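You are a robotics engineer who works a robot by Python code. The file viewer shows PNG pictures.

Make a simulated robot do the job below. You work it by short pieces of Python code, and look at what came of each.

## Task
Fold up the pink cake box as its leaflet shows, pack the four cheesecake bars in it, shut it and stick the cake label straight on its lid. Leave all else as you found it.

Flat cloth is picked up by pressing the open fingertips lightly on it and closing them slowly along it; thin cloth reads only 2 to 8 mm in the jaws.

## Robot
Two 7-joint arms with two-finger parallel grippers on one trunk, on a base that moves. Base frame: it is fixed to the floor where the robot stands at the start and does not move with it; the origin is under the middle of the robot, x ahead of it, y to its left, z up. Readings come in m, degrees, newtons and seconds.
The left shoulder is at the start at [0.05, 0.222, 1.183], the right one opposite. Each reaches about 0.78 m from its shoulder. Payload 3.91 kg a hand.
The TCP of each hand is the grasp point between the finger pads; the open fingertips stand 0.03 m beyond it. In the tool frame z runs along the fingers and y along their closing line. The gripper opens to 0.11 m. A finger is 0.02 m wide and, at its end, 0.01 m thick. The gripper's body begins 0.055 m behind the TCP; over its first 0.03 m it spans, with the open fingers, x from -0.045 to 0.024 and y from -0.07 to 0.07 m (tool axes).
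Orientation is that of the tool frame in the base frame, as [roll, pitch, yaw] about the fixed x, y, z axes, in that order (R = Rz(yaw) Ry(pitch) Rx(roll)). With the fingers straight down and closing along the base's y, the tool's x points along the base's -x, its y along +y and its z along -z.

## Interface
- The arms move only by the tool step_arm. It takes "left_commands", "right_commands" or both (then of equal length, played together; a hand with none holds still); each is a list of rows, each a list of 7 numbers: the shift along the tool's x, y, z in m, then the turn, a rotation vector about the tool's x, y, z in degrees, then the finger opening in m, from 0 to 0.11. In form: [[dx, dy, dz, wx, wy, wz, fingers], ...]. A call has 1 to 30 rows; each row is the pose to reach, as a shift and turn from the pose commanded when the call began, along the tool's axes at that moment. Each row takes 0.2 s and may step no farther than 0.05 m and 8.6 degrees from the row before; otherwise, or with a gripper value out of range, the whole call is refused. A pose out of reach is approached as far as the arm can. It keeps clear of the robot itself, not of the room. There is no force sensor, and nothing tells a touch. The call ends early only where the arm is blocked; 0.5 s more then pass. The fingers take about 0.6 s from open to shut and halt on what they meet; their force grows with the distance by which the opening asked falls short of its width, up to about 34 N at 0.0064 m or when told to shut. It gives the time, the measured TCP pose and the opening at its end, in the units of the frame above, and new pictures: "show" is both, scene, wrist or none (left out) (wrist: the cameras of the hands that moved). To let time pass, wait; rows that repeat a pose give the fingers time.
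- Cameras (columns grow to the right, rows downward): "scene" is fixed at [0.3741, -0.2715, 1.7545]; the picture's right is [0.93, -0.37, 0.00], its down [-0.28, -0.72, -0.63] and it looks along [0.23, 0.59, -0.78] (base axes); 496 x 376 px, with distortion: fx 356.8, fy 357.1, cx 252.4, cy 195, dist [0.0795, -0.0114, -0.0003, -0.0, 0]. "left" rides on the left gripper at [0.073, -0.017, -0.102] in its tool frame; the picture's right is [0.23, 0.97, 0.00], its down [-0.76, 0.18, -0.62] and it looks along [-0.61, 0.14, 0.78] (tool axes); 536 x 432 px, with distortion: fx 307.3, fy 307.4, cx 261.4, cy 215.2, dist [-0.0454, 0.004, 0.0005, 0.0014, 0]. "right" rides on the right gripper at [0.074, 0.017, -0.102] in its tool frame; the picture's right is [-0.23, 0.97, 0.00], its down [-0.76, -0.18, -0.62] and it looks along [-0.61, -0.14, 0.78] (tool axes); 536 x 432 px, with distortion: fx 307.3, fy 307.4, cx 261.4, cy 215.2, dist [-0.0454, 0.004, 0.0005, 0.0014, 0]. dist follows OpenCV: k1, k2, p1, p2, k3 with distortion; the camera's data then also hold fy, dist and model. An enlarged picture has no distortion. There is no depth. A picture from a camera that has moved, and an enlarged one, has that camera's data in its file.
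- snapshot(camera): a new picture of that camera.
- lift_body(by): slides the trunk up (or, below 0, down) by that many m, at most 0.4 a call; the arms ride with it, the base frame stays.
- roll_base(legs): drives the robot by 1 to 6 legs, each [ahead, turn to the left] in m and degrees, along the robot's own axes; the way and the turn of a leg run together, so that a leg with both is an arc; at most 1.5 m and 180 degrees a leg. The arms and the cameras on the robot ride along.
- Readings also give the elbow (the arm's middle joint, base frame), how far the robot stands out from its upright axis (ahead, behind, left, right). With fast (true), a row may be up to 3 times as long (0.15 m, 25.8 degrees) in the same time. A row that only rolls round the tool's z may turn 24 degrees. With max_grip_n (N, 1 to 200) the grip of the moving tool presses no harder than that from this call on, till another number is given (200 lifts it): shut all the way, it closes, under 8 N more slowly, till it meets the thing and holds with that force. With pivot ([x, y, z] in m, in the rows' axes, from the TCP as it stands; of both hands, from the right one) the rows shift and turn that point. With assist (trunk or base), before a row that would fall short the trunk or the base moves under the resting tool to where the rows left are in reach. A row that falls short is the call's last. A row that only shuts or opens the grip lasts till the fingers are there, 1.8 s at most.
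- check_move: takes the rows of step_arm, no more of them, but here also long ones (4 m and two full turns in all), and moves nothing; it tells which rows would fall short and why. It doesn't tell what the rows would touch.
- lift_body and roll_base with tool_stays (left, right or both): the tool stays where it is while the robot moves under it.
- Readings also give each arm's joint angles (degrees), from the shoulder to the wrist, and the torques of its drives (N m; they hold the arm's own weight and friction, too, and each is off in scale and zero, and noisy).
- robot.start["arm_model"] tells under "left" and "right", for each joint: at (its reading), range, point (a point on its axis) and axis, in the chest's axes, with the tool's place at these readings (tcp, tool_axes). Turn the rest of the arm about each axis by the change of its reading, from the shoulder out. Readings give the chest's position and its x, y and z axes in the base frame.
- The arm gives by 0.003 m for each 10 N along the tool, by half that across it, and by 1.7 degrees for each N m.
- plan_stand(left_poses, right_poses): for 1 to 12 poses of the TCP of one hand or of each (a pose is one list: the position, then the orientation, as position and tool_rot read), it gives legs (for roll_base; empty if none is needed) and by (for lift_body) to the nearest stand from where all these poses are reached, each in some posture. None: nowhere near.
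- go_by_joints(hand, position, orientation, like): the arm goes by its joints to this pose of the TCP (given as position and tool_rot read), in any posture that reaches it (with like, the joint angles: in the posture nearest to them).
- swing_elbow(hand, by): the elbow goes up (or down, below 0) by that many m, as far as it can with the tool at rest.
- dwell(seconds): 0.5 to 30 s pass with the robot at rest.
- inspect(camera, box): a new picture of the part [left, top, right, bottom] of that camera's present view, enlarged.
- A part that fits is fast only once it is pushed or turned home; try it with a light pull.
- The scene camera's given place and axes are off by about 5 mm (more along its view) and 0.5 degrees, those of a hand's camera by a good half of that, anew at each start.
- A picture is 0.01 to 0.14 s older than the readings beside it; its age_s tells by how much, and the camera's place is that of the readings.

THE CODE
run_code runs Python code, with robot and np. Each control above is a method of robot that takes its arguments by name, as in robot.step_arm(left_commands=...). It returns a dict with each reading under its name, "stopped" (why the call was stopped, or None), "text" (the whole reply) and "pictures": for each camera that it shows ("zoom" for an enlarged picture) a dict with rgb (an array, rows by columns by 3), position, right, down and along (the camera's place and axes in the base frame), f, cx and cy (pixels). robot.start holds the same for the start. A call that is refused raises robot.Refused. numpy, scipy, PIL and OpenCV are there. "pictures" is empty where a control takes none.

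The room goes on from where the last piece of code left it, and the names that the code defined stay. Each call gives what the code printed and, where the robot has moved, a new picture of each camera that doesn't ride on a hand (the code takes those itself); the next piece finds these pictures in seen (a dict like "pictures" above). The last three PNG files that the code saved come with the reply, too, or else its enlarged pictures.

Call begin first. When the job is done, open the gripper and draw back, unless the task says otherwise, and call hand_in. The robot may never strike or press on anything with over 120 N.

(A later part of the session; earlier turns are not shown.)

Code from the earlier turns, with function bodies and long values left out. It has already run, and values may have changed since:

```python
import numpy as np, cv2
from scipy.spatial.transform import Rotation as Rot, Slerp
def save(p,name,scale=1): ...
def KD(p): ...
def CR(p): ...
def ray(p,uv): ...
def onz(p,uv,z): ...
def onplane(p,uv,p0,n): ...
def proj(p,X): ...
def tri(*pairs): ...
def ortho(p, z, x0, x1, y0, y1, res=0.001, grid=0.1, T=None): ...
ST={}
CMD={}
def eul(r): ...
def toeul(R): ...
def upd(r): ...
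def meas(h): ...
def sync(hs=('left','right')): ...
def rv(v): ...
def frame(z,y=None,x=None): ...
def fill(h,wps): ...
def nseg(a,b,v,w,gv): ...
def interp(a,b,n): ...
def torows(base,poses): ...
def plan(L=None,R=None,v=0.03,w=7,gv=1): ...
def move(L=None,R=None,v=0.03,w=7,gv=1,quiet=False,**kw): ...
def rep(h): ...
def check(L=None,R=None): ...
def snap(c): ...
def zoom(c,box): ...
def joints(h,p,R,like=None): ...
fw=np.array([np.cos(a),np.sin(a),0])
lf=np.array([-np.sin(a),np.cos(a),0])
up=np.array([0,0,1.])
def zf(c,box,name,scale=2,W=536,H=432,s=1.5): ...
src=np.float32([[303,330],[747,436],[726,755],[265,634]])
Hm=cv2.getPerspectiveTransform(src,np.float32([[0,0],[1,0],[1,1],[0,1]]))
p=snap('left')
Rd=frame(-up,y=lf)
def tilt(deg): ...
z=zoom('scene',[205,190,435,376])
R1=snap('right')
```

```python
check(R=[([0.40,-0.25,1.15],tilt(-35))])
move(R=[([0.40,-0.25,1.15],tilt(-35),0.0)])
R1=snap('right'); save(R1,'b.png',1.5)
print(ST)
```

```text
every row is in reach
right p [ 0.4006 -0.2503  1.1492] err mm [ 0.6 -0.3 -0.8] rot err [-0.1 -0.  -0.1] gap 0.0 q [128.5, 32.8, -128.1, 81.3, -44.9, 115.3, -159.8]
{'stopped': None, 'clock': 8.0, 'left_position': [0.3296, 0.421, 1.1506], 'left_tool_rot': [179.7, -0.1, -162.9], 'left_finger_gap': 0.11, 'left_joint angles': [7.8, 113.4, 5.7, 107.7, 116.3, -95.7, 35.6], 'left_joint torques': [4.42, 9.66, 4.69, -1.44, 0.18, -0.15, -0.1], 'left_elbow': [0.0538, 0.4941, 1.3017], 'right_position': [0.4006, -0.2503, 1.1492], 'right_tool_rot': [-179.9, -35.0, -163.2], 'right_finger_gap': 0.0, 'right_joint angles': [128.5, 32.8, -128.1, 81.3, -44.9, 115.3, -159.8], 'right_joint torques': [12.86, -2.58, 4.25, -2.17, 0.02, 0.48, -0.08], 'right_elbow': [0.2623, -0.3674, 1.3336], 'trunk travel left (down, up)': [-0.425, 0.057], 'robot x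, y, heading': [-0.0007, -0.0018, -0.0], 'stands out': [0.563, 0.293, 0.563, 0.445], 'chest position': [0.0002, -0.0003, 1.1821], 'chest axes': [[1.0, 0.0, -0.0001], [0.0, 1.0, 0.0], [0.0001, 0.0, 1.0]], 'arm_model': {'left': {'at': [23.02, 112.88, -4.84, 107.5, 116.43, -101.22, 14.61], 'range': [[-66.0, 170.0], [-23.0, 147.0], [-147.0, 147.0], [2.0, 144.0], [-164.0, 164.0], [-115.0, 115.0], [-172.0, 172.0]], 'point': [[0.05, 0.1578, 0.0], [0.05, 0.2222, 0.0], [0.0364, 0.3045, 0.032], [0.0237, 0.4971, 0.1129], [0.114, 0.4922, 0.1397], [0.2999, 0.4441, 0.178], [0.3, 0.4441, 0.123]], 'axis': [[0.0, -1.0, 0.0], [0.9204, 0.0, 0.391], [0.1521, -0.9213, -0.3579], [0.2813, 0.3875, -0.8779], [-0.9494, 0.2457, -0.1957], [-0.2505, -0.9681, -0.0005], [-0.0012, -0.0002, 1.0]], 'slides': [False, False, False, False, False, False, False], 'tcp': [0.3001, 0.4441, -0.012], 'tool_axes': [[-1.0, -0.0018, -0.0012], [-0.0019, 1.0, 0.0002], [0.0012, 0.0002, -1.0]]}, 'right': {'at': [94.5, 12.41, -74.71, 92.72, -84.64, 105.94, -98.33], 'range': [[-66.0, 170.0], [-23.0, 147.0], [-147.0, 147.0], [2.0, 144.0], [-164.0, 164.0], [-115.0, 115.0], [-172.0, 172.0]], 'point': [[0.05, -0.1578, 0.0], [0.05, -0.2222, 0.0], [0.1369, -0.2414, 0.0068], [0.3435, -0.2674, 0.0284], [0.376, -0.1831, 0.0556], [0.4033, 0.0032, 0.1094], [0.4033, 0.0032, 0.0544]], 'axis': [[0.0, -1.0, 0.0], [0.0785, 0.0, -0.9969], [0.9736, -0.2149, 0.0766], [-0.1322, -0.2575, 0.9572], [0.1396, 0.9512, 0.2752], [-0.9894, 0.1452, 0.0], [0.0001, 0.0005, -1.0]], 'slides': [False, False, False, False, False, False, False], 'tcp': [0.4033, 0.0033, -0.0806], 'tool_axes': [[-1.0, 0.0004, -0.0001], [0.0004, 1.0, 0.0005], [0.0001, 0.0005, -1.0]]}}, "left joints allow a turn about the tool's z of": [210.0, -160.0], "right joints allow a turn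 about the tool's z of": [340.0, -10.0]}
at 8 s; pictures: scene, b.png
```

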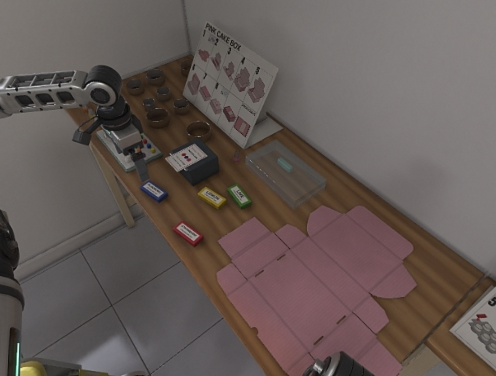

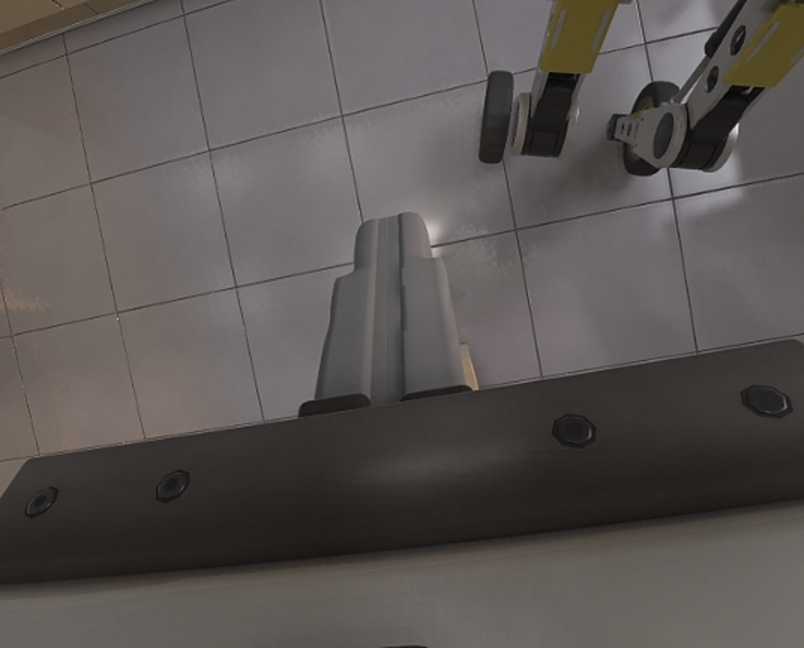

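```python
R0d=frame([0,0,-1],y=[0,1,0])
move(L=[([0.30,0.30,1.17],R0d,0.0)],R=[([0.33,-0.22,1.17],R0d,0.0)])
r=upd(robot.roll_base(legs=[[0,-65],[0.14,0],[0,81.5]])); print(r['text']); sync()
```

```text
left p [0.2994 0.3017 1.1712] err mm [-0.6  1.7  1.2] rot err [ 0.4  0.3 -0.2] gap 0.0 q [1.2, 123.3, 22.1, 122.3, 129.7, -89.9, 38.2]
right p [ 0.3289 -0.2189  1.1696] err mm [-1.1  1.1 -0.4] rot err [ 0.2 -0.2 -0.1] gap 0.0 q [148.0, 53.8, -120.4, 119.3, -53.6, 91.9, -122.9]
clock: 17.3
left_position: [0.2618, 0.2453, 1.172]
left_tool_rot: [179.8, -0.2, -163.8]
left_finger_gap: 0.0
left_joint angles: [1.2, 123.2, 22.1, 122.2, 129.7, -89.7, 38.2]
left_joint torques: [3.7, 6.22, 3.45, -2.46, 0.08, -0.07, -0.09]
left_elbow: [-0.0086, 0.3378, 1.3527]
right_position: [0.4359, -0.2462, 1.169]
right_tool_rot: [179.8, 0.0, -163.5]
right_finger_gap: 0.0
right_joint angles: [147.8, 53.9, -120.3, 119.3, -53.6, 92.1, -122.9]
right_joint torques: [8.18, -4.57, 4.11, -2.42, -0.08, -0.14, -0.07]
right_elbow: [0.3383, -0.5184, 1.3341]
trunk travel left (down, up): [-0.424, 0.058]
robot x, y, heading: [0.0587, -0.1296, 16.5]
stands out: [0.376, 0.293, 0.542, 0.522]
chest position: [0.0588, -0.1285, 1.1823]
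chest axes: [[0.9594, 0.2821, 0.0], [-0.2821, 0.9594, 0.0002], [0.0, -0.0002, 1.0]]
at 17 s; pictures: scene
```

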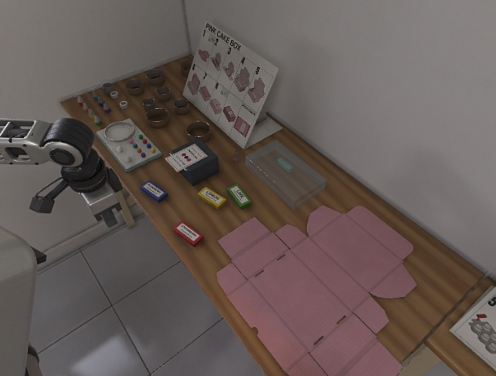

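```python
open('/workdir/m.py','a').write('''
AT=np.radians(16.4); RT=Rot.from_euler('z',AT).as_matrix()
fw,lf,up=RT.T
OT=np.array([0.625,0.055,0.84])
def Wp(x,y=None,z=None):
    v=np.array(x,float) if y is None else np.array([x,y,z],float)
    return OT+RT@v
def Tp(p): return (np.array(p)-OT)@RT
def WR(z,y=None,x=None): return RT@frame(z,y=y,x=x)
def TT():
    T=np.eye(4);T[:3,:3]=RT;T[:3,3]=OT;return T
def dn(pitch=0,roll=0,yaw=0):
    # fingers down, camera toward robot; yaw about vertical first, then pitch>0: fingers point forward (+x), roll>0: fingers point left (+y)
    return RT@rv([roll,0,0])@rv([0,-pitch,0])@rv([0,0,yaw])@np.diag([-1.,1,-1])
def rep(h):
    p,R=meas(h); c=CMD[h]
    print(h,'tcp',Tp(p),'tip',Tp(p+0.03*R[:,2]),'err mm',np.round((p-c[0])@RT*1000,1),'rot err',np.round(np.degrees(Rot.from_matrix(R@c[1].T).as_rotvec())@RT,1),'gap',ST[h+'_finger_gap'],'q',ST[h+'_joint angles'])
''')
_ST,_CMD=ST,CMD
def reload():
    g=globals(); a,b=g['ST'],g['CMD']
    exec(open('/workdir/h.py').read(),g); exec(open('/workdir/m.py').read(),g); g['ST']=a; g['CMD']=b
reload()
views=[]
def grab(h):
    p=snap(h); p['hand']=h; p['tool']=meas(h); views.append(p); return p
poses=[(Wp(-0.10,0.0,0.26),dn(-15,0,0)),(Wp(-0.12,-0.10,0.16),dn(0,0,25)),(Wp(-0.02,-0.02,0.18),dn(-20,0,30))]
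for P,R_ in poses: check(R=[(P,R_)])
ims=[]
for P,R_ in poses:
    move(R=[(P,R_,0.11)]); upd(robot.dwell(seconds=0.5)); ims.append(grab('right')['rgb'])
save(np.hstack(ims),'a.png')
```

```text
every row is in reach
every row is in reach
right hand would fall short: row 1 (row 1: joint 7 at its end (1 is at the shoulder); short by 0.051 m and 5.0 degrees; no clear posture reaches the last pose from here; it does with the base 0.1 m ahead and 0.0 to the left; it does with the tool turned by [21.0, -21.0, -5.0] degrees about the base axes; with assist the robot looks for a place from which the rows are in reach)
right tcp [-0.0994 -0.0003  0.259 ] tip [-0.1073 -0.0004  0.23  ] err mm [ 0.6 -0.3 -1. ] rot err [-0.2  0.1 -0. ] gap 0.11 q [111.4, -5.9, -114.8, 43.7, -45.6, 99.1, -135.0]
right tcp [-0.119  -0.0981  0.1606] tip [-0.1191 -0.0981  0.1306] err mm [1.  1.9 0.6] rot err [0.  0.1 0.2] gap 0.11 q [114.3, 19.0, -123.0, 88.5, -64.4, 68.1, -147.5]
right tcp [-0.0507 -0.0447  0.1748] tip [-0.058  -0.0445  0.1457] err mm [-30.7 -24.7  -5.2] rot err [-0.  -5.9 -1.5] gap 0.11 q [96.2, -4.6, -104.1, 31.4, -65.8, 99.1, -173.1]
at 24 s; pictures: scene, a.png
```

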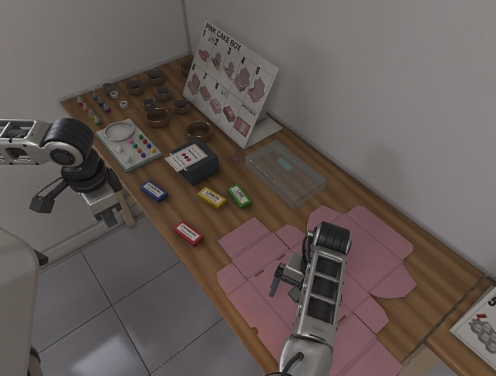

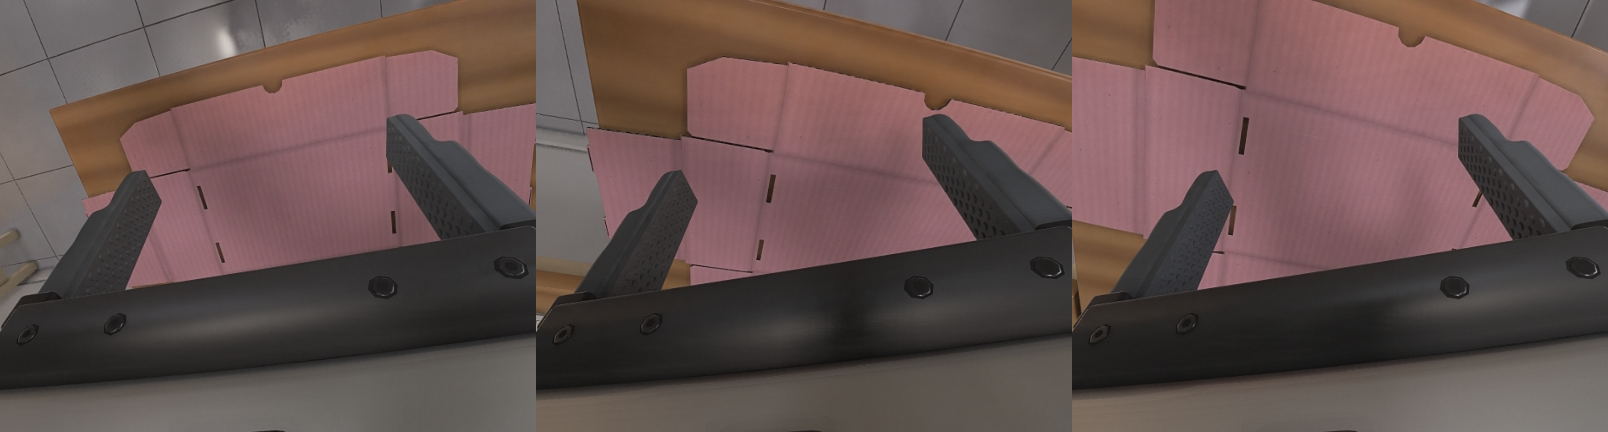

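```python
r=upd(robot.step_arm(right_commands=[[0,0,0,0,0,0,0.11]])); print(r['text']); rep('right')
sync(['right'])
open('/workdir/m.py','a').write('''
AM=robot.start['arm_model']
def fk(h,q,full=False):
    m=AM[h]; R=np.eye(3); t=np.zeros(3); pts=[];axs=[]
    for i in range(7):
        a=np.array(m['axis'][i]);a=a/np.linalg.norm(a);p=np.array(m['point'][i])
        pts.append(R@p+t);axs.append(R@a)
        Ri=Rot.from_rotvec(a*np.radians(q[i]-m['at'][i])).as_matrix()
        t=t+R@(p-Ri@p); R=R@Ri
    Rt=np.array(m['tool_axes']).T; u,s,vt=np.linalg.svd(Rt); Rt=u@vt
    P=R@np.array(m['tcp'])+t
    return (P,R@Rt,np.array(pts),np.array(axs)) if full else (P,R@Rt)
def chest(): 
    C=np.array(ST['chest axes']).T;u,s,vt=np.linalg.svd(C); return np.array(ST['chest position']),u@vt
def ik(h,p,R,q0,ch=None,it=80,mar=4,center=0.0):
    c,C=chest() if ch is None else ch
    p=C.T@(np.array(p)-c);R=C.T@R; q=np.array(q0,float); rg=np.array(AM[h]['range']); lo=rg[:,0]+mar; hi=rg[:,1]-mar
    for k in range(it):
        P,Rr,pts,axs=fk(h,q,True)
        e=np.r_[p-P,0.25*Rot.from_matrix(R@Rr.T).as_rotvec()]
        if np.linalg.norm(e)<2e-4 and (center==0 or k>25): break
        J=np.vstack([np.cross(axs,P-pts).T,0.25*axs.T])
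        act=np.ones(7)
        for _ in range(3):
            Ja=J*act; Ji=Ja.T@np.linalg.inv(Ja@Ja.T+1e-4*np.eye(6)); dq=Ji@e
            if center and k<25:
                g=-((q-(lo+hi)/2)/((hi-lo)/2))**5*center; dq=dq+(np.eye(7)-Ji@Ja)@(g*act)
            bad=((q<=lo)&(dq<0))|((q>=hi)&(dq>0))
            if not bad.any(): break
            act[bad]=0
        dq=np.degrees(dq); dq*=min(1,20/max(1e-9,np.abs(dq).max())); q=np.clip(q+dq,lo,hi)
    return q,float(np.linalg.norm(e))
def iks(h,p,R,ch=None,n=25,show=True):
    c,C=chest() if ch is None else ch
    rg=np.array(AM[h]['range']); rs=np.random.RandomState(0); out=[]
    for k in range(n):
        q0=ST[h+'_joint angles'] if k==0 else rs.uniform(rg[:,0],rg[:,1])*0.8
        q,e=ik(h,p,R,q0,ch,center=0.3)
        if e<1e-3 and all(np.abs(q-o[0]).max()>25 for o in out):
            el=c+C@fk(h,q,True)[2][3]
            out.append((q,float(np.min(np.minimum(q-rg[:,0],rg[:,1]-q))),Tp(el)))
    out.sort(key=lambda o:-o[1])
    if show:
        for o in out[:6]: print('  ',np.round(o[0]),'margin %.0f'%o[1],'elbow',np.round(o[2],2))
        if not out: print('   none')
    return out
''')
reload()
for h in ['left','right']:
    c,C=chest(); P,Rr=fk(h,ST[h+'_joint angles']); print(c+C@P,meas(h)[0])
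    P,Rr,pts,axs=fk(h,np.zeros(7),True); print(P,'\n',Rr,'\n',pts,'\n',axs)
```

```text
clock: 24.4
left_position: [0.2617, 0.2455, 1.1719]
left_tool_rot: [179.8, -0.2, -163.8]
left_finger_gap: 0.0
left_joint angles: [1.3, 123.5, 22.4, 121.7, 130.2, -90.3, 38.0]
left_joint torques: [4.15, 5.95, 3.32, -2.27, 0.1, -0.07, -0.05]
left_elbow: [-0.0106, 0.3368, 1.3484]
right_position: [0.5895, -0.0022, 1.0144]
right_tool_rot: [172.8, -12.1, -134.5]
right_finger_gap: 0.11
right_joint angles: [96.2, -4.5, -104.2, 31.6, -65.8, 98.9, -173.0]
right_joint torques: [17.71, 0.56, 2.49, -1.03, 0.05, 0.11, -0.07]
right_elbow: [0.4407, -0.2014, 1.2059]
right joints allow a turn about the tool's z of: [350.0, 0.0]
trunk travel left (down, up): [-0.42, 0.062]
robot x, y, heading: [0.0587, -0.1296, 16.5]
stands out: [0.645, 0.293, 0.541, 0.293]
chest position: [0.0588, -0.1294, 1.178]
chest axes: [[0.9594, 0.2822, 0.0], [-0.2822, 0.9594, 0.0], [0.0, 0.0, 1.0]]
right tcp [-0.0502 -0.0448  0.1744] tip [-0.0575 -0.0446  0.1453] err mm [-30.2 -24.8  -5.6] rot err [-0.  -5.9 -1.7] gap 0.11 q [96.2, -4.5, -104.2, 31.6, -65.8, 98.9, -173.0]
[0.2614 0.2446 1.1714] [0.2617 0.2455 1.1719]
[ 0.0499  0.2222 -0.7757] 
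 [[-1.     -0.0002 -0.0001]
 [-0.0002  1.     -0.    ]
 [ 0.0001 -0.     -1.    ]] 
 [[ 0.05    0.1578  0.    ]
 [ 0.05    0.2222  0.    ]
 [ 0.05    0.2222 -0.0893]
 [ 0.07    0.2222 -0.2977]
 [ 0.05    0.2223 -0.3898]
 [ 0.05    0.2223 -0.5857]
 [ 0.05    0.2223 -0.6407]] 
 [[ 0.     -1.      0.    ]
 [ 1.      0.     -0.0001]
 [ 0.0001 -0.0001  1.    ]
 [ 0.     -1.     -0.0001]
 [ 0.0001 -0.      1.    ]
 [ 0.0001 -1.      0.    ]
 [ 0.0001  0.      1.    ]]
[ 0.5896 -0.0031  1.0145] [ 0.5895 -0.0022  1.0144]
[ 0.05   -0.2224 -0.7757] 
 [[-1.      0.      0.    ]
 [ 0.      1.     -0.0001]
 [-0.     -0.0001 -1.    ]] 
 [[ 0.05   -0.1578  0.    ]
 [ 0.05   -0.2222  0.    ]
 [ 0.05   -0.2222 -0.0893]
 [ 0.0699 -0.2223 -0.2976]
 [ 0.0499 -0.2223 -0.3899]
 [ 0.05   -0.2224 -0.5857]
 [ 0.05   -0.2224 -0.6407]] 
 [[ 0.     -1.      0.    ]
 [-1.      0.     -0.    ]
 [-0.      0.     -1.    ]
 [ 0.0001 -1.      0.0001]
 [-0.0001 -0.0001 -1.    ]
 [ 0.0001 -1.      0.0001]
 [ 0.     -0.0001 -1.    ]]
at 24 s; pictures: scene
```

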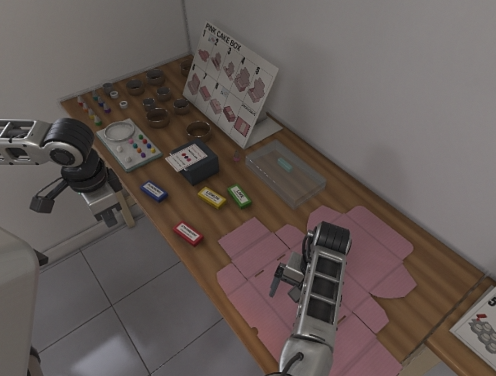

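```python
s=open('/workdir/m.py').read()
s=s.replace("""        if r['stopped']:
            print('STOPPED',r['stopped']); print(r['text'][:600]); sync(list(P)); break""","""        ex=[l for l in r['text'].split('\\n') if not l.startswith(('clock','left_','right_','trunk travel','robot x','stands out','chest','left joints allow','right joints allow'))]
        if ex: print('NOTE',ex)
        if r['stopped'] or any('short' in l for l in ex):
            print('STOPPED',r['stopped']); sync(list(P)); raise RuntimeError('move stopped')""")
open('/workdir/m.py','w').write(s); reload()
ims=[]
for P,R_ in [(Wp(-0.08,-0.08,0.2),dn(0,-10,-80)),(Wp(-0.06,-0.04,0.2),dn(10,0,-150))]:
    move(R=[(P,R_,0.11)]); upd(robot.dwell(seconds=0.5)); ims.append(grab('right')['rgb'])
move(R=[(Wp(-0.22,-0.25,0.25),dn(0,0,-60))])
for P,R_ in [(Wp(-0.12,0.02,0.26),dn(-10,0,0)),(Wp(-0.10,0.10,0.16),dn(0,0,-15)),(Wp(-0.08,0.08,0.2),dn(0,10,80)),(Wp(-0.06,0.04,0.2),dn(10,0,150))]:
    move(L=[(P,R_,0.11)]); upd(robot.dwell(seconds=0.5)); ims.append(grab('left')['rgb'])
save(np.vstack([np.hstack(ims[:3]),np.hstack(ims[3:])]),'a.png')
```

```text
right tcp [-0.0789 -0.0793  0.1997] tip [-0.0789 -0.0844  0.1702] err mm [ 1.1  0.7 -0.3] rot err [ 0.   0.1 -0.3] gap 0.11 q [112.1, 7.8, -117.1, 68.7, -66.4, 85.5, -46.6]
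right tcp [-0.059  -0.0413  0.1997] tip [-0.0537 -0.0412  0.1702] err mm [ 1.  -1.3 -0.3] rot err [ 0.2 -0.1 -0.1] gap 0.11 q [116.8, 6.0, -123.6, 72.6, -62.4, 66.4, 25.8]
right tcp [-0.2202 -0.2503  0.2512] tip [-0.2201 -0.2501  0.2212] err mm [-0.2 -0.3  1.2] rot err [ 0.3 -0.2  0.3] gap 0.11 q [130.9, 56.0, -118.5, 116.8, -67.6, 86.1, -65.9]
NOTE ['left hand out of reach, approached as far as the arm can: row 8 (row 8: joint 1, 2 at its end (1 is at the shoulder); short by 0.02 m and 1.0 degrees)']
STOPPED None
Traceback (most recent call last):
  File "code15", line 14, in <module>
    move(L=[(P,R_,0.11)]); upd(robot.dwell(seconds=0.5)); ims.append(grab('left')['rgb'])
    ~~~~^^^^^^^^^^^^^^^^^
RuntimeError: move stopped
at 37 s; pictures: scene
```

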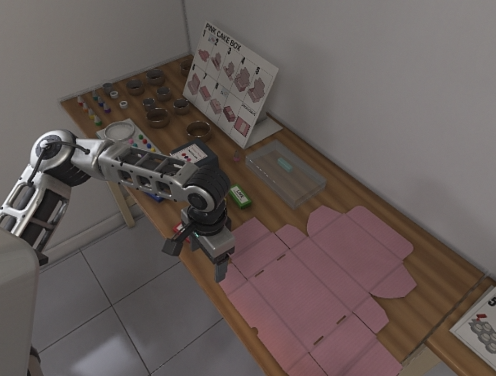

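```python
rep('left')
iks('left',Wp(-0.20,0.2,0.28),dn(0,0,40))
joints('left',Wp(-0.20,0.2,0.28),dn(0,0,40),like=[125,45,-115,105,-65,88,-75])
```

```text
left tcp [-0.1786  0.1085  0.283 ] tip [-0.1822  0.1085  0.2532] err mm [0. 0. 0.] rot err [0. 0. 0.] gap 0.0799 q [-65.8, 146.7, 82.9, 95.6, 116.6, -97.6, 62.7]
   [ 127.   51. -110.  110.  114.  -92.   95.] margin 23 elbow [-0.38  0.43  0.45]
   [ 120.   52. -102.  110.  -69.   96.  -83.] margin 19 elbow [-0.37  0.43  0.43]
   [-38. 134.  51. 110. 122. -81.  90.] margin 13 elbow [-0.4   0.41  0.5 ]
left tcp [-0.198   0.1994  0.2806] tip [-0.198   0.1994  0.2506] err mm [0. 0. 0.] rot err [0. 0. 0.] gap 0.0799 q [125.5, 51.2, -108.1, 109.6, -66.1, 92.6, -84.7]
at 44 s; pictures: scene
```

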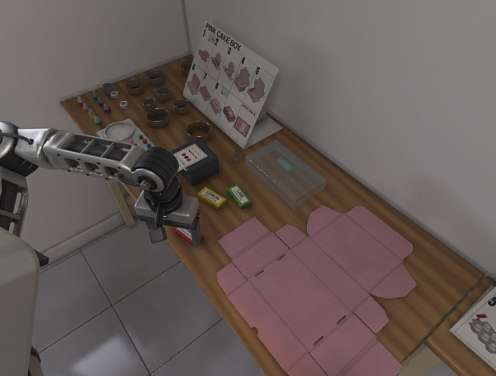

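```python
for P,R_ in [(Wp(-0.12,0.02,0.26),dn(-10,0,0)),(Wp(-0.10,0.10,0.16),dn(0,0,-15)),(Wp(-0.08,0.08,0.2),dn(0,10,80)),(Wp(-0.06,0.04,0.2),dn(10,0,150))]:
    move(L=[(P,R_,0.11)]); upd(robot.dwell(seconds=0.5)); ims.append(grab('left')['rgb'])
save(np.vstack([np.hstack(ims[:3]),np.hstack(ims[3:])]),'a.png')
```

```text
left tcp [-0.1224  0.0212  0.2586] tip [-0.1277  0.0212  0.2291] err mm [-2.4  1.2 -1.4] rot err [-0.   0.2  0.4] gap 0.1101 q [109.5, 11.9, -100.2, 69.3, -61.6, 97.0, -123.2]
left tcp [-0.1005  0.1018  0.1598] tip [-0.1004  0.1018  0.1298] err mm [-0.5  1.8 -0.2] rot err [-0.1 -0.2 -0. ] gap 0.1101 q [103.1, 27.3, -106.7, 86.0, -77.7, 80.4, -139.0]
left tcp [-0.0818  0.0826  0.1983] tip [-0.0818  0.0878  0.1688] err mm [-1.8  2.6 -1.7] rot err [ 0.1 -0.1  0.4] gap 0.1101 q [110.7, 14.5, -113.9, 73.9, -71.4, 87.0, -46.1]
left tcp [-0.0618  0.0414  0.1994] tip [-0.0565  0.0414  0.1699] err mm [-1.8  1.4 -0.6] rot err [-0.1 -0.2  0.1] gap 0.1101 q [113.3, 14.1, -117.0, 77.7, -71.5, 70.2, 27.5]
at 55 s; pictures: scene, a.png
```

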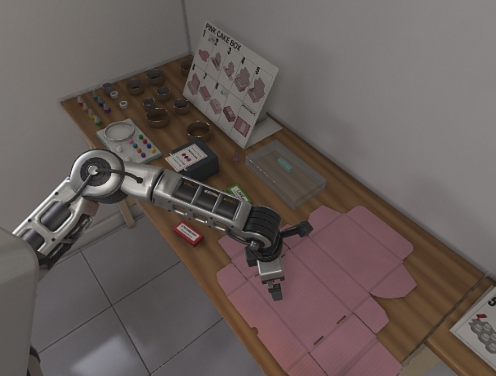

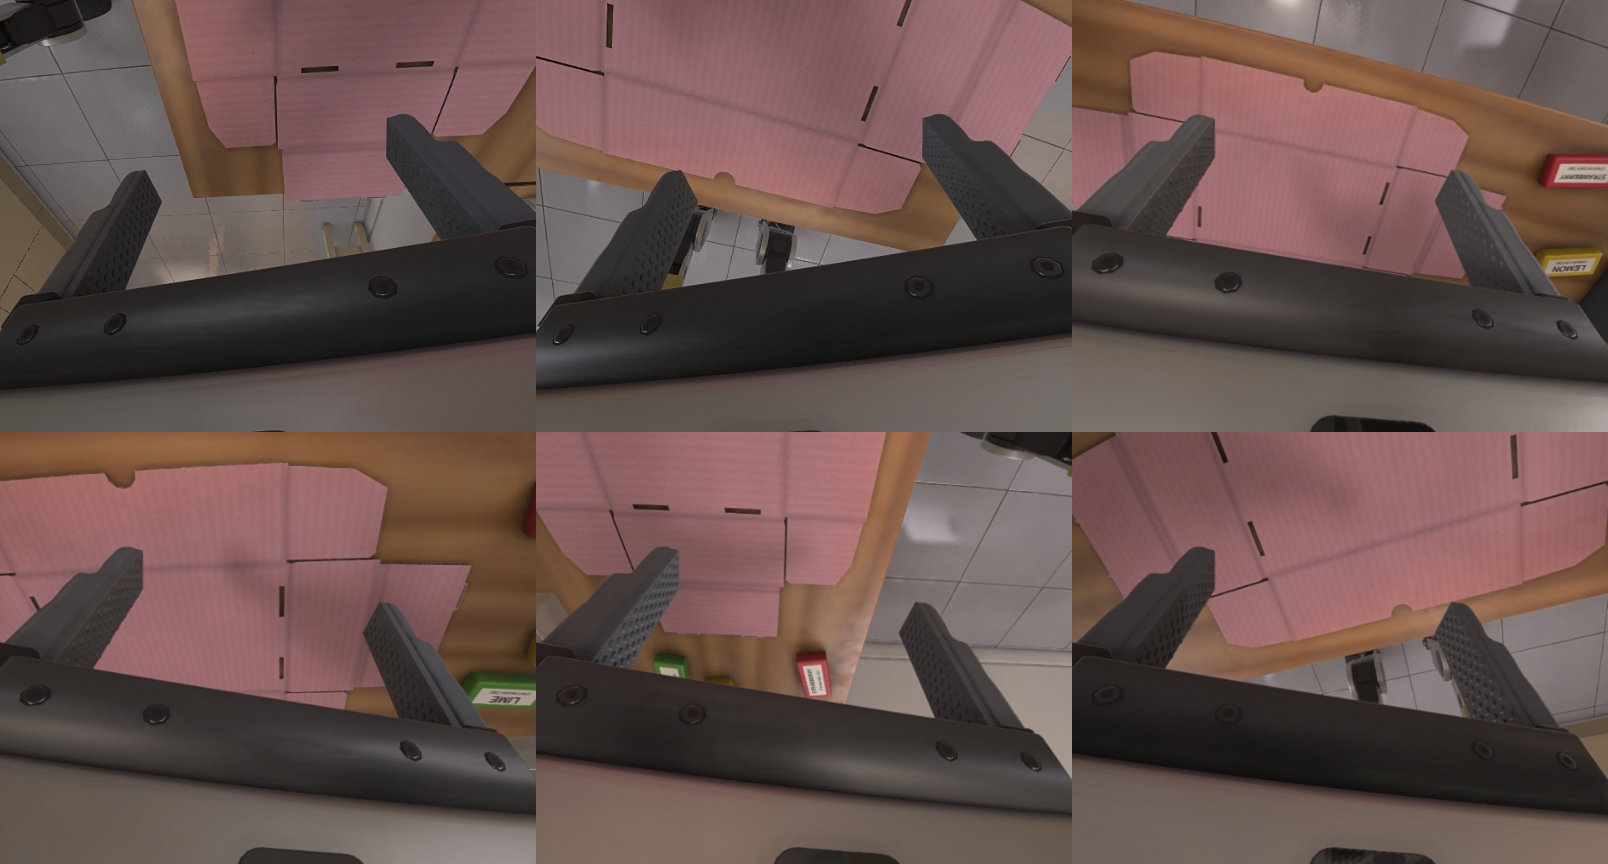

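```python
move(L=[(Wp(-0.25,0.25,0.25),dn(0,0,60))])
Z1=zoom('scene',[205,190,435,376]); Z1['hand']='scene'
res=0.0005; ext=(-0.2,0.42,-0.32,0.32)
ref=ortho(Z1,0,*ext,res=res,grid=0,T=TT())
save(ortho(Z1,0,*ext,res=res,grid=0.05,T=TT()),'a.png')
def px(x,y): return ((ext[3]-y)/res,(ext[1]-x)/res)
def xy(u,v): return (ext[1]-v*res,ext[3]-u*res)
```

```text
left tcp [-0.2538  0.2496  0.2484] tip [-0.2536  0.2496  0.2184] err mm [-3.8 -0.4 -1.6] rot err [-0.  -0.2 -0. ] gap 0.1101 q [128.8, 66.9, -112.8, 123.7, -70.6, 92.9, -65.7]
at 58 s; pictures: scene, a.png
```

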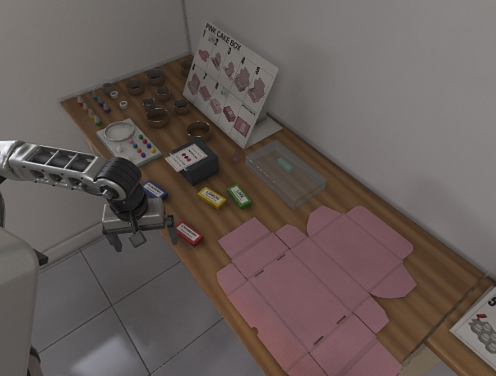

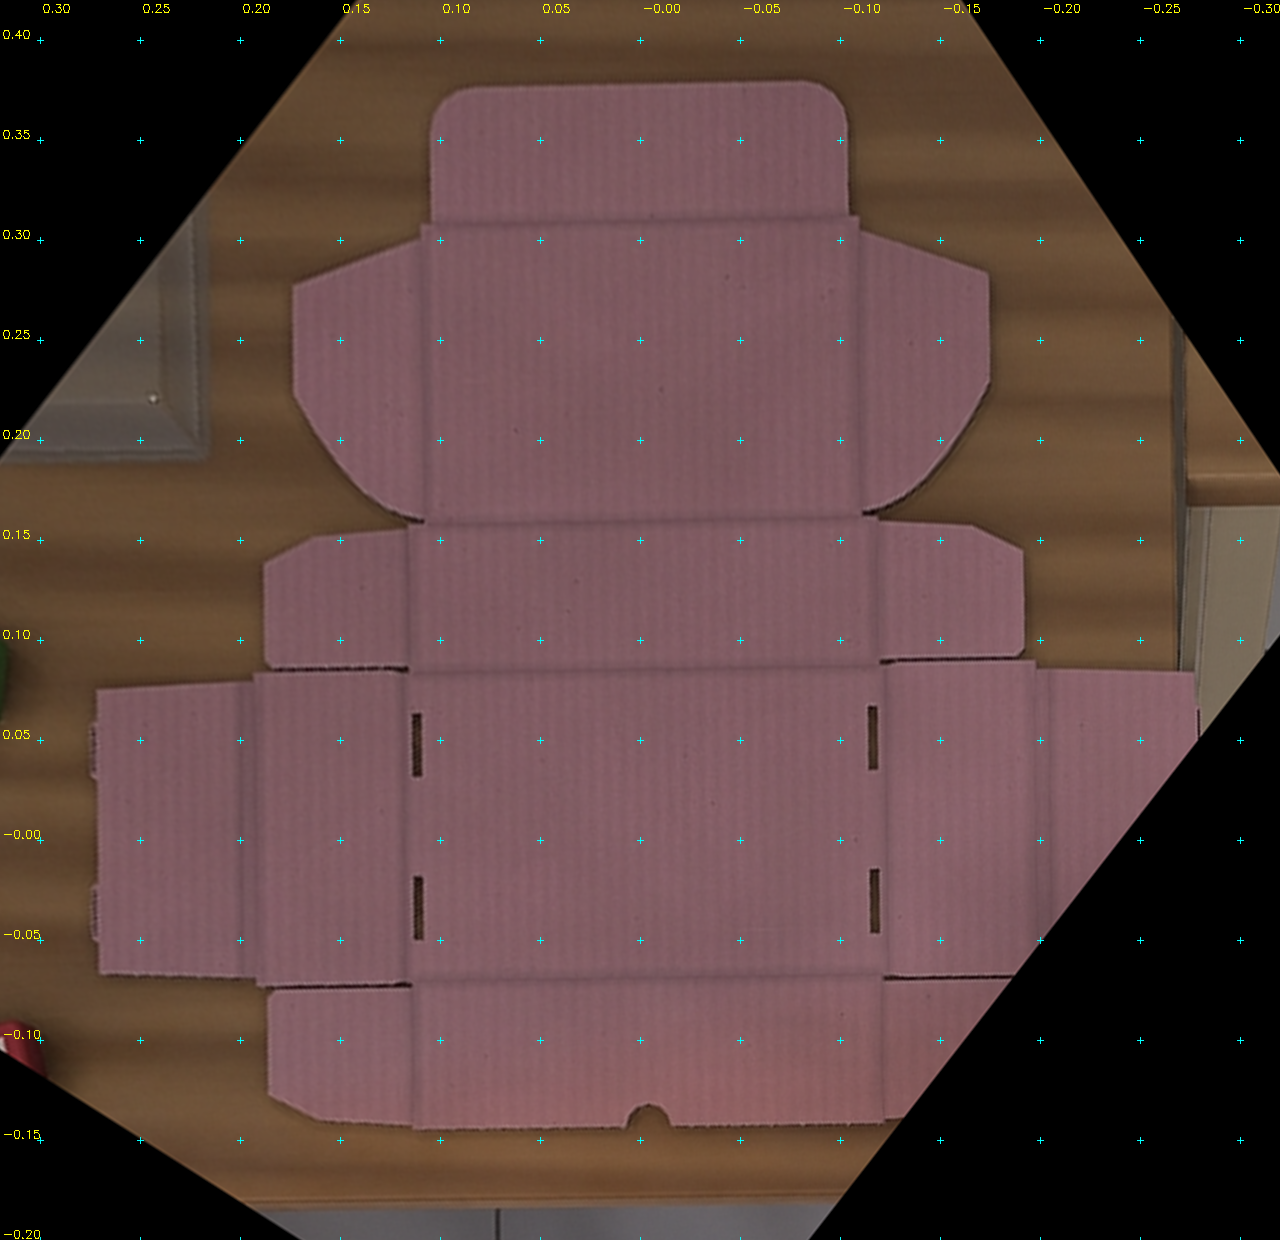

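```python
from scipy.optimize import least_squares
feat=[(417,745),(419,908),(873,738),(875,901),(649,1112),(408,668),(410,985),(880,661),(884,977),(265,672),(265,988),(1028,660),(98,690),(100,972),(270,1098),(1195,673),(320,1118)]
def ch(im):
    f=im.astype(np.float32); return cv2.GaussianBlur(f[...,2]+0.5*f[...,0]-0.5*f[...,1],(0,0),1.2)
refc=ch(ref); obs=[]
for j,(u,v) in enumerate(feat): obs.append((-1,j,proj(Z1,Wp(*xy(u,v),0))[0]))
for i,p in enumerate(views):
    o=ch(ortho(p,0,*ext,res=res,grid=0,T=TT()))
    for j,(u,v) in enumerate(feat):
        hw=42 if j<4 else 26; s=26
        t=refc[v-hw:v+hw+1,u-26:u+27]; w=o[v-hw-s:v+hw+1+s,u-26-s:u+27+s]
        m=cv2.matchTemplate(w,t,cv2.TM_CCOEFF_NORMED); _,mx,_,loc=cv2.minMaxLoc(m)
        uv=proj(p,Wp(*xy(u+loc[0]-s,v+loc[1]-s),0))[0]
        if mx>0.82 and 0<loc[0]<2*s and 0<loc[1]<2*s and 10<uv[0]<526 and 10<uv[1]<280:
            obs.append((i,j,uv)); print(i,j,round(mx,2),loc[0]-s,loc[1]-s,end=' | ')
    print()
def corr(p,d):
    q=dict(p); R=CR(p); q['position']=np.array(p['position'])+R@d[:3]; R2=R@Rot.from_rotvec(d[3:]).as_matrix()
    q['right'],q['down'],q['along']=R2.T; return q
def resid(x):
    z=x[0]; D={'left':x[1:7],'right':x[7:13],'scene':x[13:19]}; F=x[19:].reshape(-1,2); out=[]
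    for i,j,uv in obs:
        p=Z1 if i<0 else views[i]; q=corr(p,D[p['hand']])
        out+=list((proj(q,Wp(F[j,0],F[j,1],z))[0]-uv)/(0.5 if i<0 else 0.8))
    sg=np.r_[[0.003]*3,[0.005]*3,[0.003]*3,[0.005]*3,[0.006]*3,[0.009]*3]
    return np.r_[out,x[1:19]/sg]
x0=np.r_[np.zeros(19),np.array([xy(*f) for f in feat]).ravel()]
sol=least_squares(resid,x0,loss='soft_l1',x_scale=0.001)
x=sol.x; print('z',x[0],'\nL',x[1:7],'\nR',x[7:13],'\nS',x[13:19]); print(x[19:].reshape(-1,2)); print(np.sqrt(np.mean(sol.fun**2)),np.median(np.abs(sol.fun)))
print(np.sqrt(np.diag(np.linalg.inv(sol.jac.T@sol.jac)))[:21])
```

```text
0 2 0.97 -3 -17 | 0 3 0.96 -3 -7 | 0 4 0.99 -17 3 | 0 8 0.95 -3 -3 | 
1 3 0.96 -19 -24 | 1 8 0.95 -18 -17 | 
2 3 0.95 -9 -6 | 2 8 0.98 -8 0 | 2 16 0.93 -19 12 | 
3 3 0.96 -11 -12 | 3 8 0.95 -10 -6 | 
4 3 0.96 -2 -3 | 4 4 0.99 -20 10 | 4 8 0.96 -2 2 | 
5 2 0.98 -3 -18 | 5 4 0.99 -16 -1 | 
6 1 0.95 -16 -21 | 6 4 0.99 5 -3 | 6 6 0.96 -17 -14 | 6 16 1.0 -24 -3 | 
7 0 0.96 -23 -22 | 7 1 0.97 -23 -10 | 7 6 0.97 -24 -4 | 
8 1 0.95 -24 -7 | 8 3 0.84 9 5 | 8 4 0.99 -8 8 | 8 6 0.98 -24 -1 | 8 8 0.97 8 2 | 
z 0.01946635330913368 
L [-0.0001 -0.0002  0.0053 -0.0045 -0.0008 -0.0032] 
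R [-0.0023 -0.0004  0.006  -0.0052  0.0046  0.0028] 
S [-0.0021 -0.002  -0.0003  0.0116 -0.0003  0.0006]
[[ 0.0481  0.1178]
 [-0.0326  0.1166]
 [ 0.0501 -0.1076]
 [-0.0304 -0.1087]
 [-0.134   0.0028]
 [ 0.0858  0.1222]
 [-0.0709  0.121 ]
 [ 0.0882 -0.111 ]
 [-0.0676 -0.113 ]
 [ 0.0842  0.1931]
 [-0.0722  0.1927]
 [ 0.0883 -0.1839]
 [ 0.0757  0.276 ]
 [-0.064   0.2746]
 [-0.1265  0.1901]
 [ 0.0815 -0.2661]
 [-0.137   0.1647]]
1.8283105608571855 0.2847660428435539
[0.0016 0.0012 0.0016 0.0012 0.0046 0.0037 0.0032 0.0016 0.0017 0.0017 0.0046 0.0047 0.0042 0.0049 0.0056 0.0027 0.0056 0.0047 0.0037 0.0008 0.0007]
at 58 s; pictures: none, as the robot has not moved
```

```python
open('/workdir/m.py','a').write('''
def tip(P,R,g=None,off=(0,0,0.03)):
    return (Wp(P)-R@np.array(off,float),R,g)
def rest(t=0.5): return upd(robot.dwell(seconds=t))
def tippos(h,off=(0,0,0.03)):
    p,R=meas(h); return Tp(p+R@np.array(off,float))
''');reload()
Rr=dn(0,0,-60)
move(R=[tip([-0.12,-0.225,0.08],Rr,0.0),tip([-0.12,-0.225,0.032],Rr,0.0)]); rest(); rep('right')
for z in np.arange(0.028,0.008,-0.002):
    move(R=[tip([-0.12,-0.225,z],Rr,0.0)],quiet=True); t=tippos('right'); print(round(z,4),t,ST['right_joint torques'])
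    if t[2]-z>0.004: break
move(R=[tip([-0.12,-0.225,0.06],Rr,0.0)])
```

```text
right tcp [-0.1193 -0.2255  0.0626] tip [-0.1193 -0.2256  0.0326] err mm [ 0.7 -0.5  0.6] rot err [-0.2 -0.   0.3] gap 0.0 q [103.0, 37.3, -125.8, 92.4, -79.7, 62.4, -71.0]
right tcp [-0.1201 -0.2248  0.061 ] tip [-0.12   -0.2249  0.031 ] err mm [-0.1  0.2 -1. ] rot err [-0.2 -0.1  0.3] gap 0.0 q [103.1, 37.4, -125.7, 92.5, -79.8, 62.4, -70.9]
0.028 [-0.1193 -0.225   0.0291] [13.71, -1.4, 4.53, -0.33, -0.17, -0.19, -0.02]
0.026 [-0.12   -0.2246  0.0272] [14.45, -1.07, 4.99, -1.02, 0.01, -0.03, -0.1]
0.024 [-0.1193 -0.2251  0.0246] [13.77, -1.71, 4.47, -0.59, -0.13, -0.17, -0.06]
0.022 [-0.119  -0.2246  0.0228] [13.7, -1.68, 4.51, -0.63, -0.13, -0.16, -0.03]
0.02 [-0.1205 -0.2242  0.0208] [13.59, -1.48, 4.46, -0.48, -0.17, -0.13, -0.03]
0.018 [-0.1187 -0.2242  0.0193] [12.08, -1.69, 4.05, -0.65, -0.25, -0.41, -0.07]
0.016 [-0.1187 -0.2242  0.0193] [10.52, -2.2, 3.84, -0.65, -0.23, -0.51, -0.1]
0.014 [-0.1188 -0.2241  0.0193] [10.01, -1.95, 3.13, -1.02, -0.37, -0.64, -0.1]
right tcp [-0.1201 -0.2257  0.0921] tip [-0.1201 -0.2257  0.0621] err mm [-0.1 -0.7  2.1] rot err [ 0.  -0.   0.3] gap 0.0 q [105.9, 38.7, -123.8, 93.7, -78.3, 66.0, -71.3]
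at 66 s; pictures: scene
```

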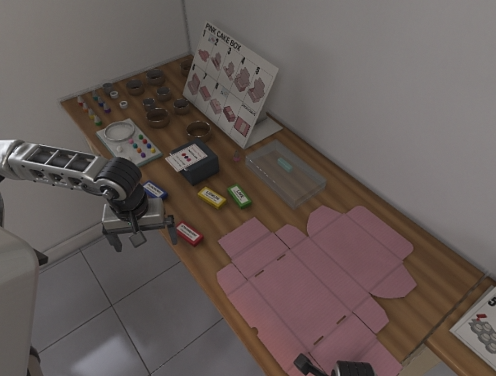

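```python
s=open('/workdir/m.py').read().replace("OT=np.array([0.625,0.055,0.84])","OT=np.array([0.625,0.055,0.8595])"); open('/workdir/m.py','w').write(s); reload()
Dc={'left':x[1:7]*0,'right':x[7:13]*0,'scene':x[13:19]}
oldobs=[o for o in obs if o[0]<0]
Zc=corr(Z1,Dc['scene'])
ref=ortho(Zc,0.002,*ext,res=res,grid=0,T=TT()); refc=ch(ref)
feat=[tuple(int(round(a)) for a in px(*Tp(onz(Zc,o[2],0.8615))[:2])) for o in oldobs]
obs=[]
for j,(u,v) in enumerate(feat): obs.append((-1,j,proj(Zc,Wp(*xy(u,v),0.002))[0]))
for i,p in enumerate(views):
    o=ch(ortho(p,0.002,*ext,res=res,grid=0,T=TT()))
    for j,(u,v) in enumerate(feat):
        hw=42 if j<4 else 26; s=16
        t=refc[v-hw:v+hw+1,u-26:u+27]; w=o[v-hw-s:v+hw+1+s,u-26-s:u+27+s]
        m=cv2.matchTemplate(w,t,cv2.TM_CCOEFF_NORMED); _,mx,_,loc=cv2.minMaxLoc(m)
        uv=proj(p,Wp(*xy(u+loc[0]-s,v+loc[1]-s),0.002))[0]
        if mx>0.9 and 0<loc[0]<2*s and 0<loc[1]<2*s and 10<uv[0]<526 and 10<uv[1]<280:
            obs.append((i,j,uv)); print(i,j,round(mx,2),loc[0]-s,loc[1]-s,end=' | ')
    print()
x0=np.r_[0.002,np.zeros(18),np.array([xy(*f) for f in feat]).ravel()]
sol=least_squares(lambda x:np.r_[resid(x),(x[0]-0.002)/0.0007],x0,loss='soft_l1',x_scale=0.001)
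x=sol.x; print('z',x[0],'\nL',x[1:7],'\nR',x[7:13],'\nS',x[13:19]); print(x[19:].reshape(-1,2)); print(np.sqrt(np.mean(sol.fun**2)),np.median(np.abs(sol.fun)))
print(np.sqrt(np.diag(np.linalg.inv(sol.jac.T@sol.jac)))[:21])
```

```text
0 0 0.98 -7 3 | 0 2 0.99 -1 3 | 0 3 0.97 -1 6 | 0 4 0.99 -5 8 | 0 8 0.95 -2 7 | 0 10 0.99 -10 5 | 0 14 1.0 -10 7 | 0 16 1.0 -9 7 | 
1 2 0.97 1 1 | 1 3 0.99 0 4 | 1 8 0.95 0 5 | 1 11 0.98 4 -1 | 
2 3 0.98 2 3 | 2 4 0.99 -4 6 | 2 8 0.97 1 4 | 2 16 0.99 -10 6 | 
3 2 0.98 -11 -8 | 3 3 0.99 -12 -6 | 3 7 0.98 -11 -9 | 3 8 0.96 -13 -5 | 
4 3 0.99 1 -7 | 4 4 0.99 -4 -4 | 4 6 0.98 -7 -7 | 4 8 0.96 1 -6 | 4 16 0.99 -10 -4 | 
5 0 0.97 -3 5 | 5 1 0.96 -4 4 | 5 2 0.98 0 6 | 5 4 0.99 -3 7 | 5 6 0.97 -4 5 | 5 12 0.97 -4 3 | 5 13 0.99 -7 4 | 5 14 1.0 -6 6 | 5 16 1.0 -6 6 | 
6 0 0.99 -2 4 | 6 1 0.97 -3 5 | 6 4 0.99 0 8 | 6 6 0.96 -3 6 | 6 9 0.98 -3 3 | 6 10 0.99 -5 5 | 6 13 1.0 -8 5 | 6 14 1.0 -5 7 | 6 16 1.0 -5 7 | 
7 0 0.98 8 -3 | 7 1 0.98 8 -2 | 7 5 0.94 8 -4 | 7 6 0.97 7 -1 | 7 10 0.98 6 -2 | 7 12 0.98 7 -4 | 7 13 0.99 6 -2 | 7 14 0.99 6 0 | 7 16 0.99 7 0 | 
8 1 0.98 1 -9 | 8 4 0.99 3 -6 | 8 6 0.98 1 -8 | 8 8 0.97 6 -6 | 8 14 0.99 -1 -7 | 8 16 0.99 -2 -7 | 
z 0.0014312637686681642 
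L [ 0.0003  0.0007  0.0054 -0.0036 -0.0023 -0.0029] 
R [-0.0011 -0.0014  0.0059 -0.009   0.0016  0.0005] 
S [-0.0041 -0.0049  0.      0.0094  0.0016 -0.    ]
[[ 0.0477  0.1177]
 [-0.0327  0.1163]
 [ 0.0506 -0.1073]
 [-0.0303 -0.1084]
 [-0.134   0.0029]
 [ 0.0862  0.1223]
 [-0.0709  0.1207]
 [ 0.0885 -0.1106]
 [-0.0679 -0.1127]
 [ 0.0843  0.1925]
 [-0.0722  0.1924]
 [ 0.0888 -0.1838]
 [ 0.0755  0.2756]
 [-0.0637  0.2744]
 [-0.1265  0.1898]
 [ 0.0817 -0.2658]
 [-0.1363  0.1654]]
0.5917913008063306 0.3073625545464509
[0.0008 0.0008 0.001  0.0007 0.0027 0.0024 0.0022 0.0009 0.0013 0.0008 0.004  0.0024 0.002  0.0047 0.0053 0.0019 0.0052 0.0044 0.0027 0.0006 0.0005]
at 66 s; pictures: none, as the robot has not moved
```

```python
Dc={'left':x[1:7].copy(),'right':x[7:13].copy(),'scene':x[13:19].copy()}
open('/workdir/m.py','a').write('''
Dc=%s
def fixcam(p,c):
    d=np.array(Dc[c]); q=dict(p); R=CR(p); q['position']=np.array(p['position'])+R@d[:3]; R2=R@Rot.from_rotvec(d[3:]).as_matrix()
    q['right'],q['down'],q['along']=R2.T; q['cam']=c; return q
def snap(c): return fixcam(robot.snapshot(camera=c)['pictures'][c],c)
def zoom(c,box): return fixcam(robot.inspect(camera=c,box=[int(round(b)) for b in box])['pictures']['zoom'],c)
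def zat(c,P,size):
    p=snap(c); u,v=proj(p,Wp(P))[0]; H,W=p['rgb'].shape[:2]; w=size/2; h=w*H/W
    u=min(max(u,w),W-w); v=min(max(v,h),H-h)
    return zoom(c,[u-w,v-h,u+w,v+h])
def Z(p,uv,z,s=1): return Tp(onz(p,np.array(uv,float)/s,z+OT[2]))
def top(p,z,x0,x1,y0,y1,res=0.0005,grid=0.05): return ortho(p,z,x0,x1,y0,y1,res,grid,TT())
'''%{k:[float(a) for a in v] for k,v in Dc.items()}); reload()
Z1c=fixcam(Z1,'scene')
save(top(Z1c,0.002,*ext),'a.png')
Rr=dn(0,30,-10)
check(R=[tip([-0.12,-0.26,0.06],Rr,0.11)])
move(R=[tip([-0.12,-0.26,0.06],Rr,0.11)]); rest()
p=snap('right'); save(p,'b.png',1.5)
z=zat('right',[-0.04,-0.25,0],130); save(z,'c.png',1.5)
```

```text
every row is in reach
right tcp [-0.1182 -0.274   0.0867] tip [-0.118  -0.2591  0.0607] err mm [1.8 1.  0.7] rot err [-0.2 -0.3 -0. ] gap 0.1099 q [93.1, 58.7, -108.1, 87.3, -58.1, 62.7, -153.1]
at 68 s; pictures: scene, a.png, b.png, c.png
```

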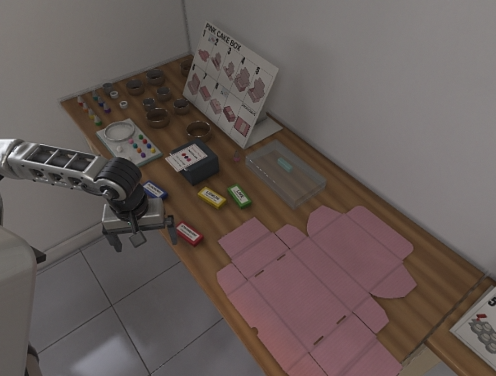

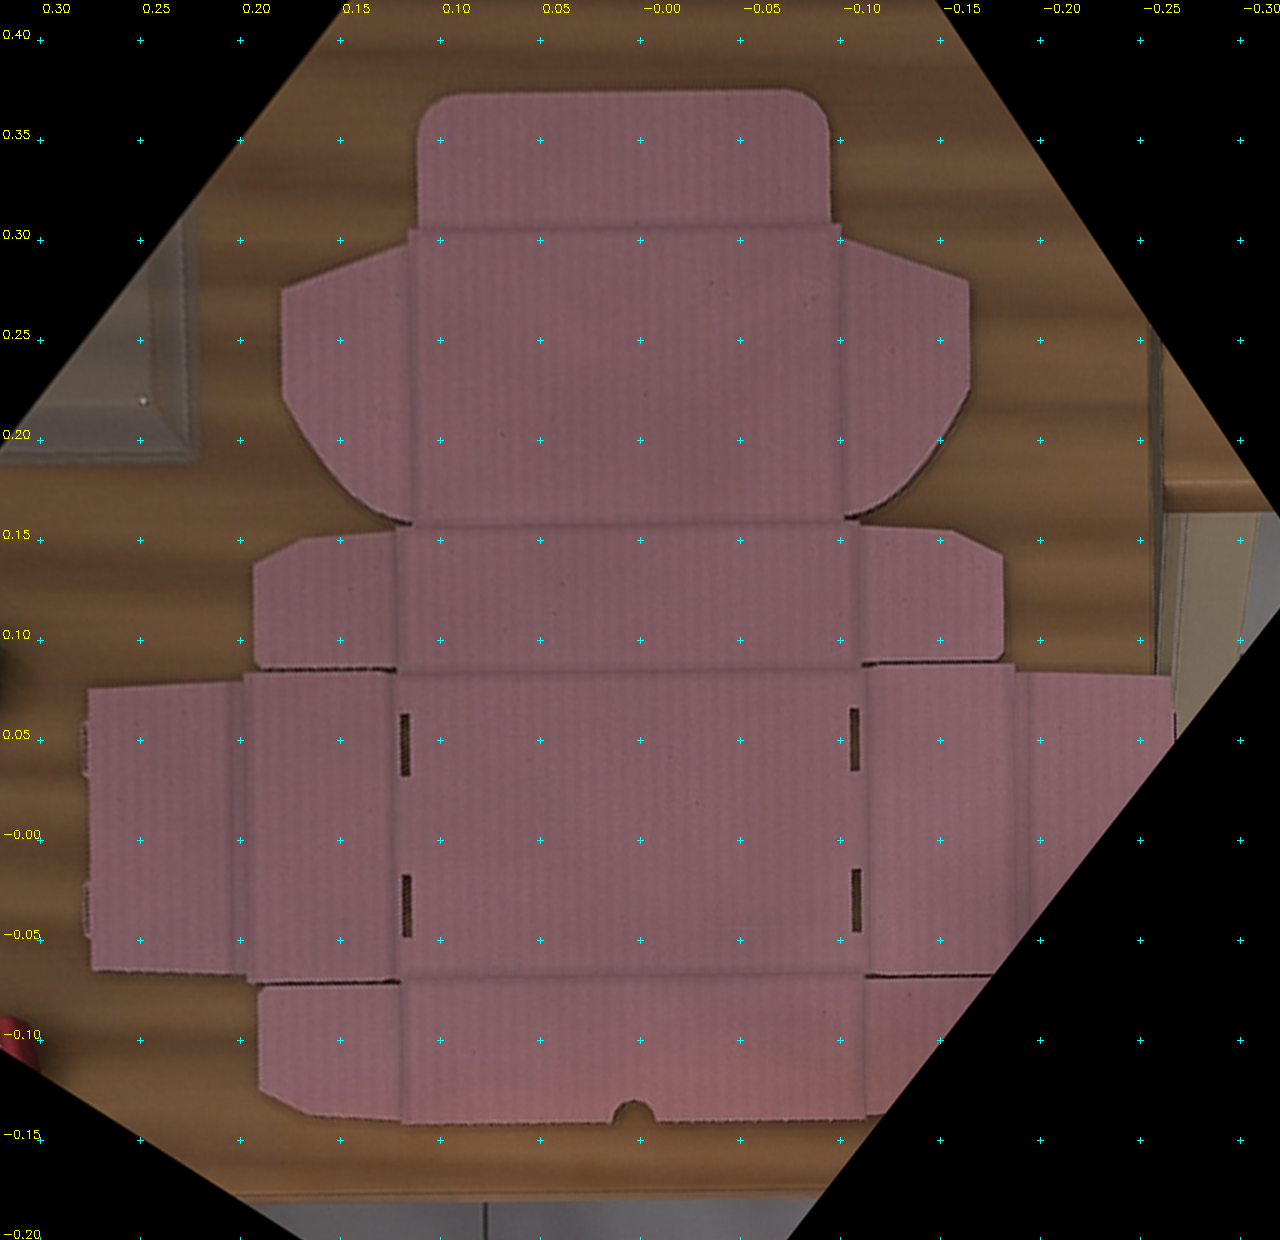

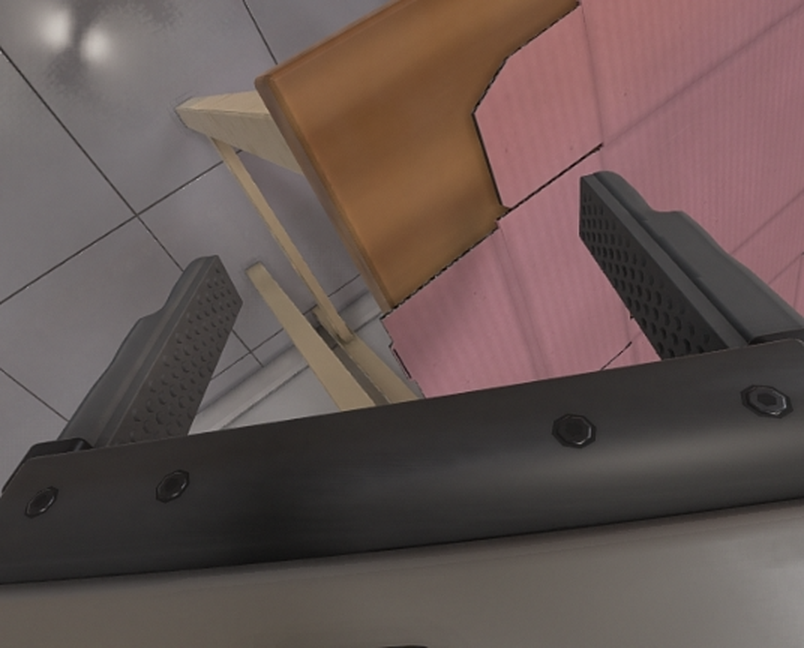

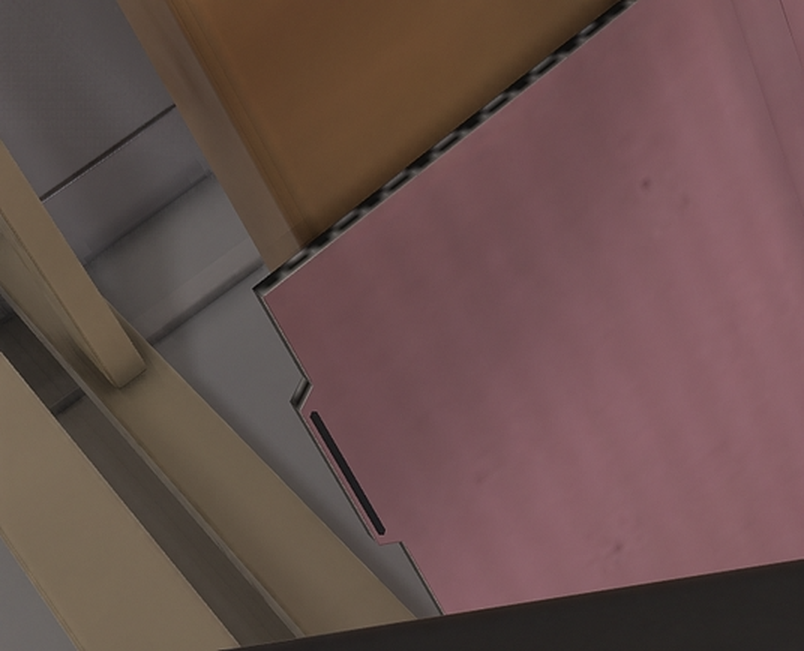

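```python
move(R=[tip([-0.06,-0.33,0.16],dn(15,0,-15),0.11)]); rest()
pA=snap('right'); save(pA,'a.png',1.5)
zS=zoom('scene',[390,270,496,376]); save(zS,'b.png',1.5)
```

```text
right tcp [-0.0664 -0.3281  0.189 ] tip [-0.0588 -0.3281  0.16  ] err mm [1.3 1.9 0. ] rot err [-0.1  0.3  0.2] gap 0.1099 q [113.3, 54.0, -113.4, 90.0, -84.8, 73.5, -131.0]
at 70 s; pictures: scene, a.png, b.png
```

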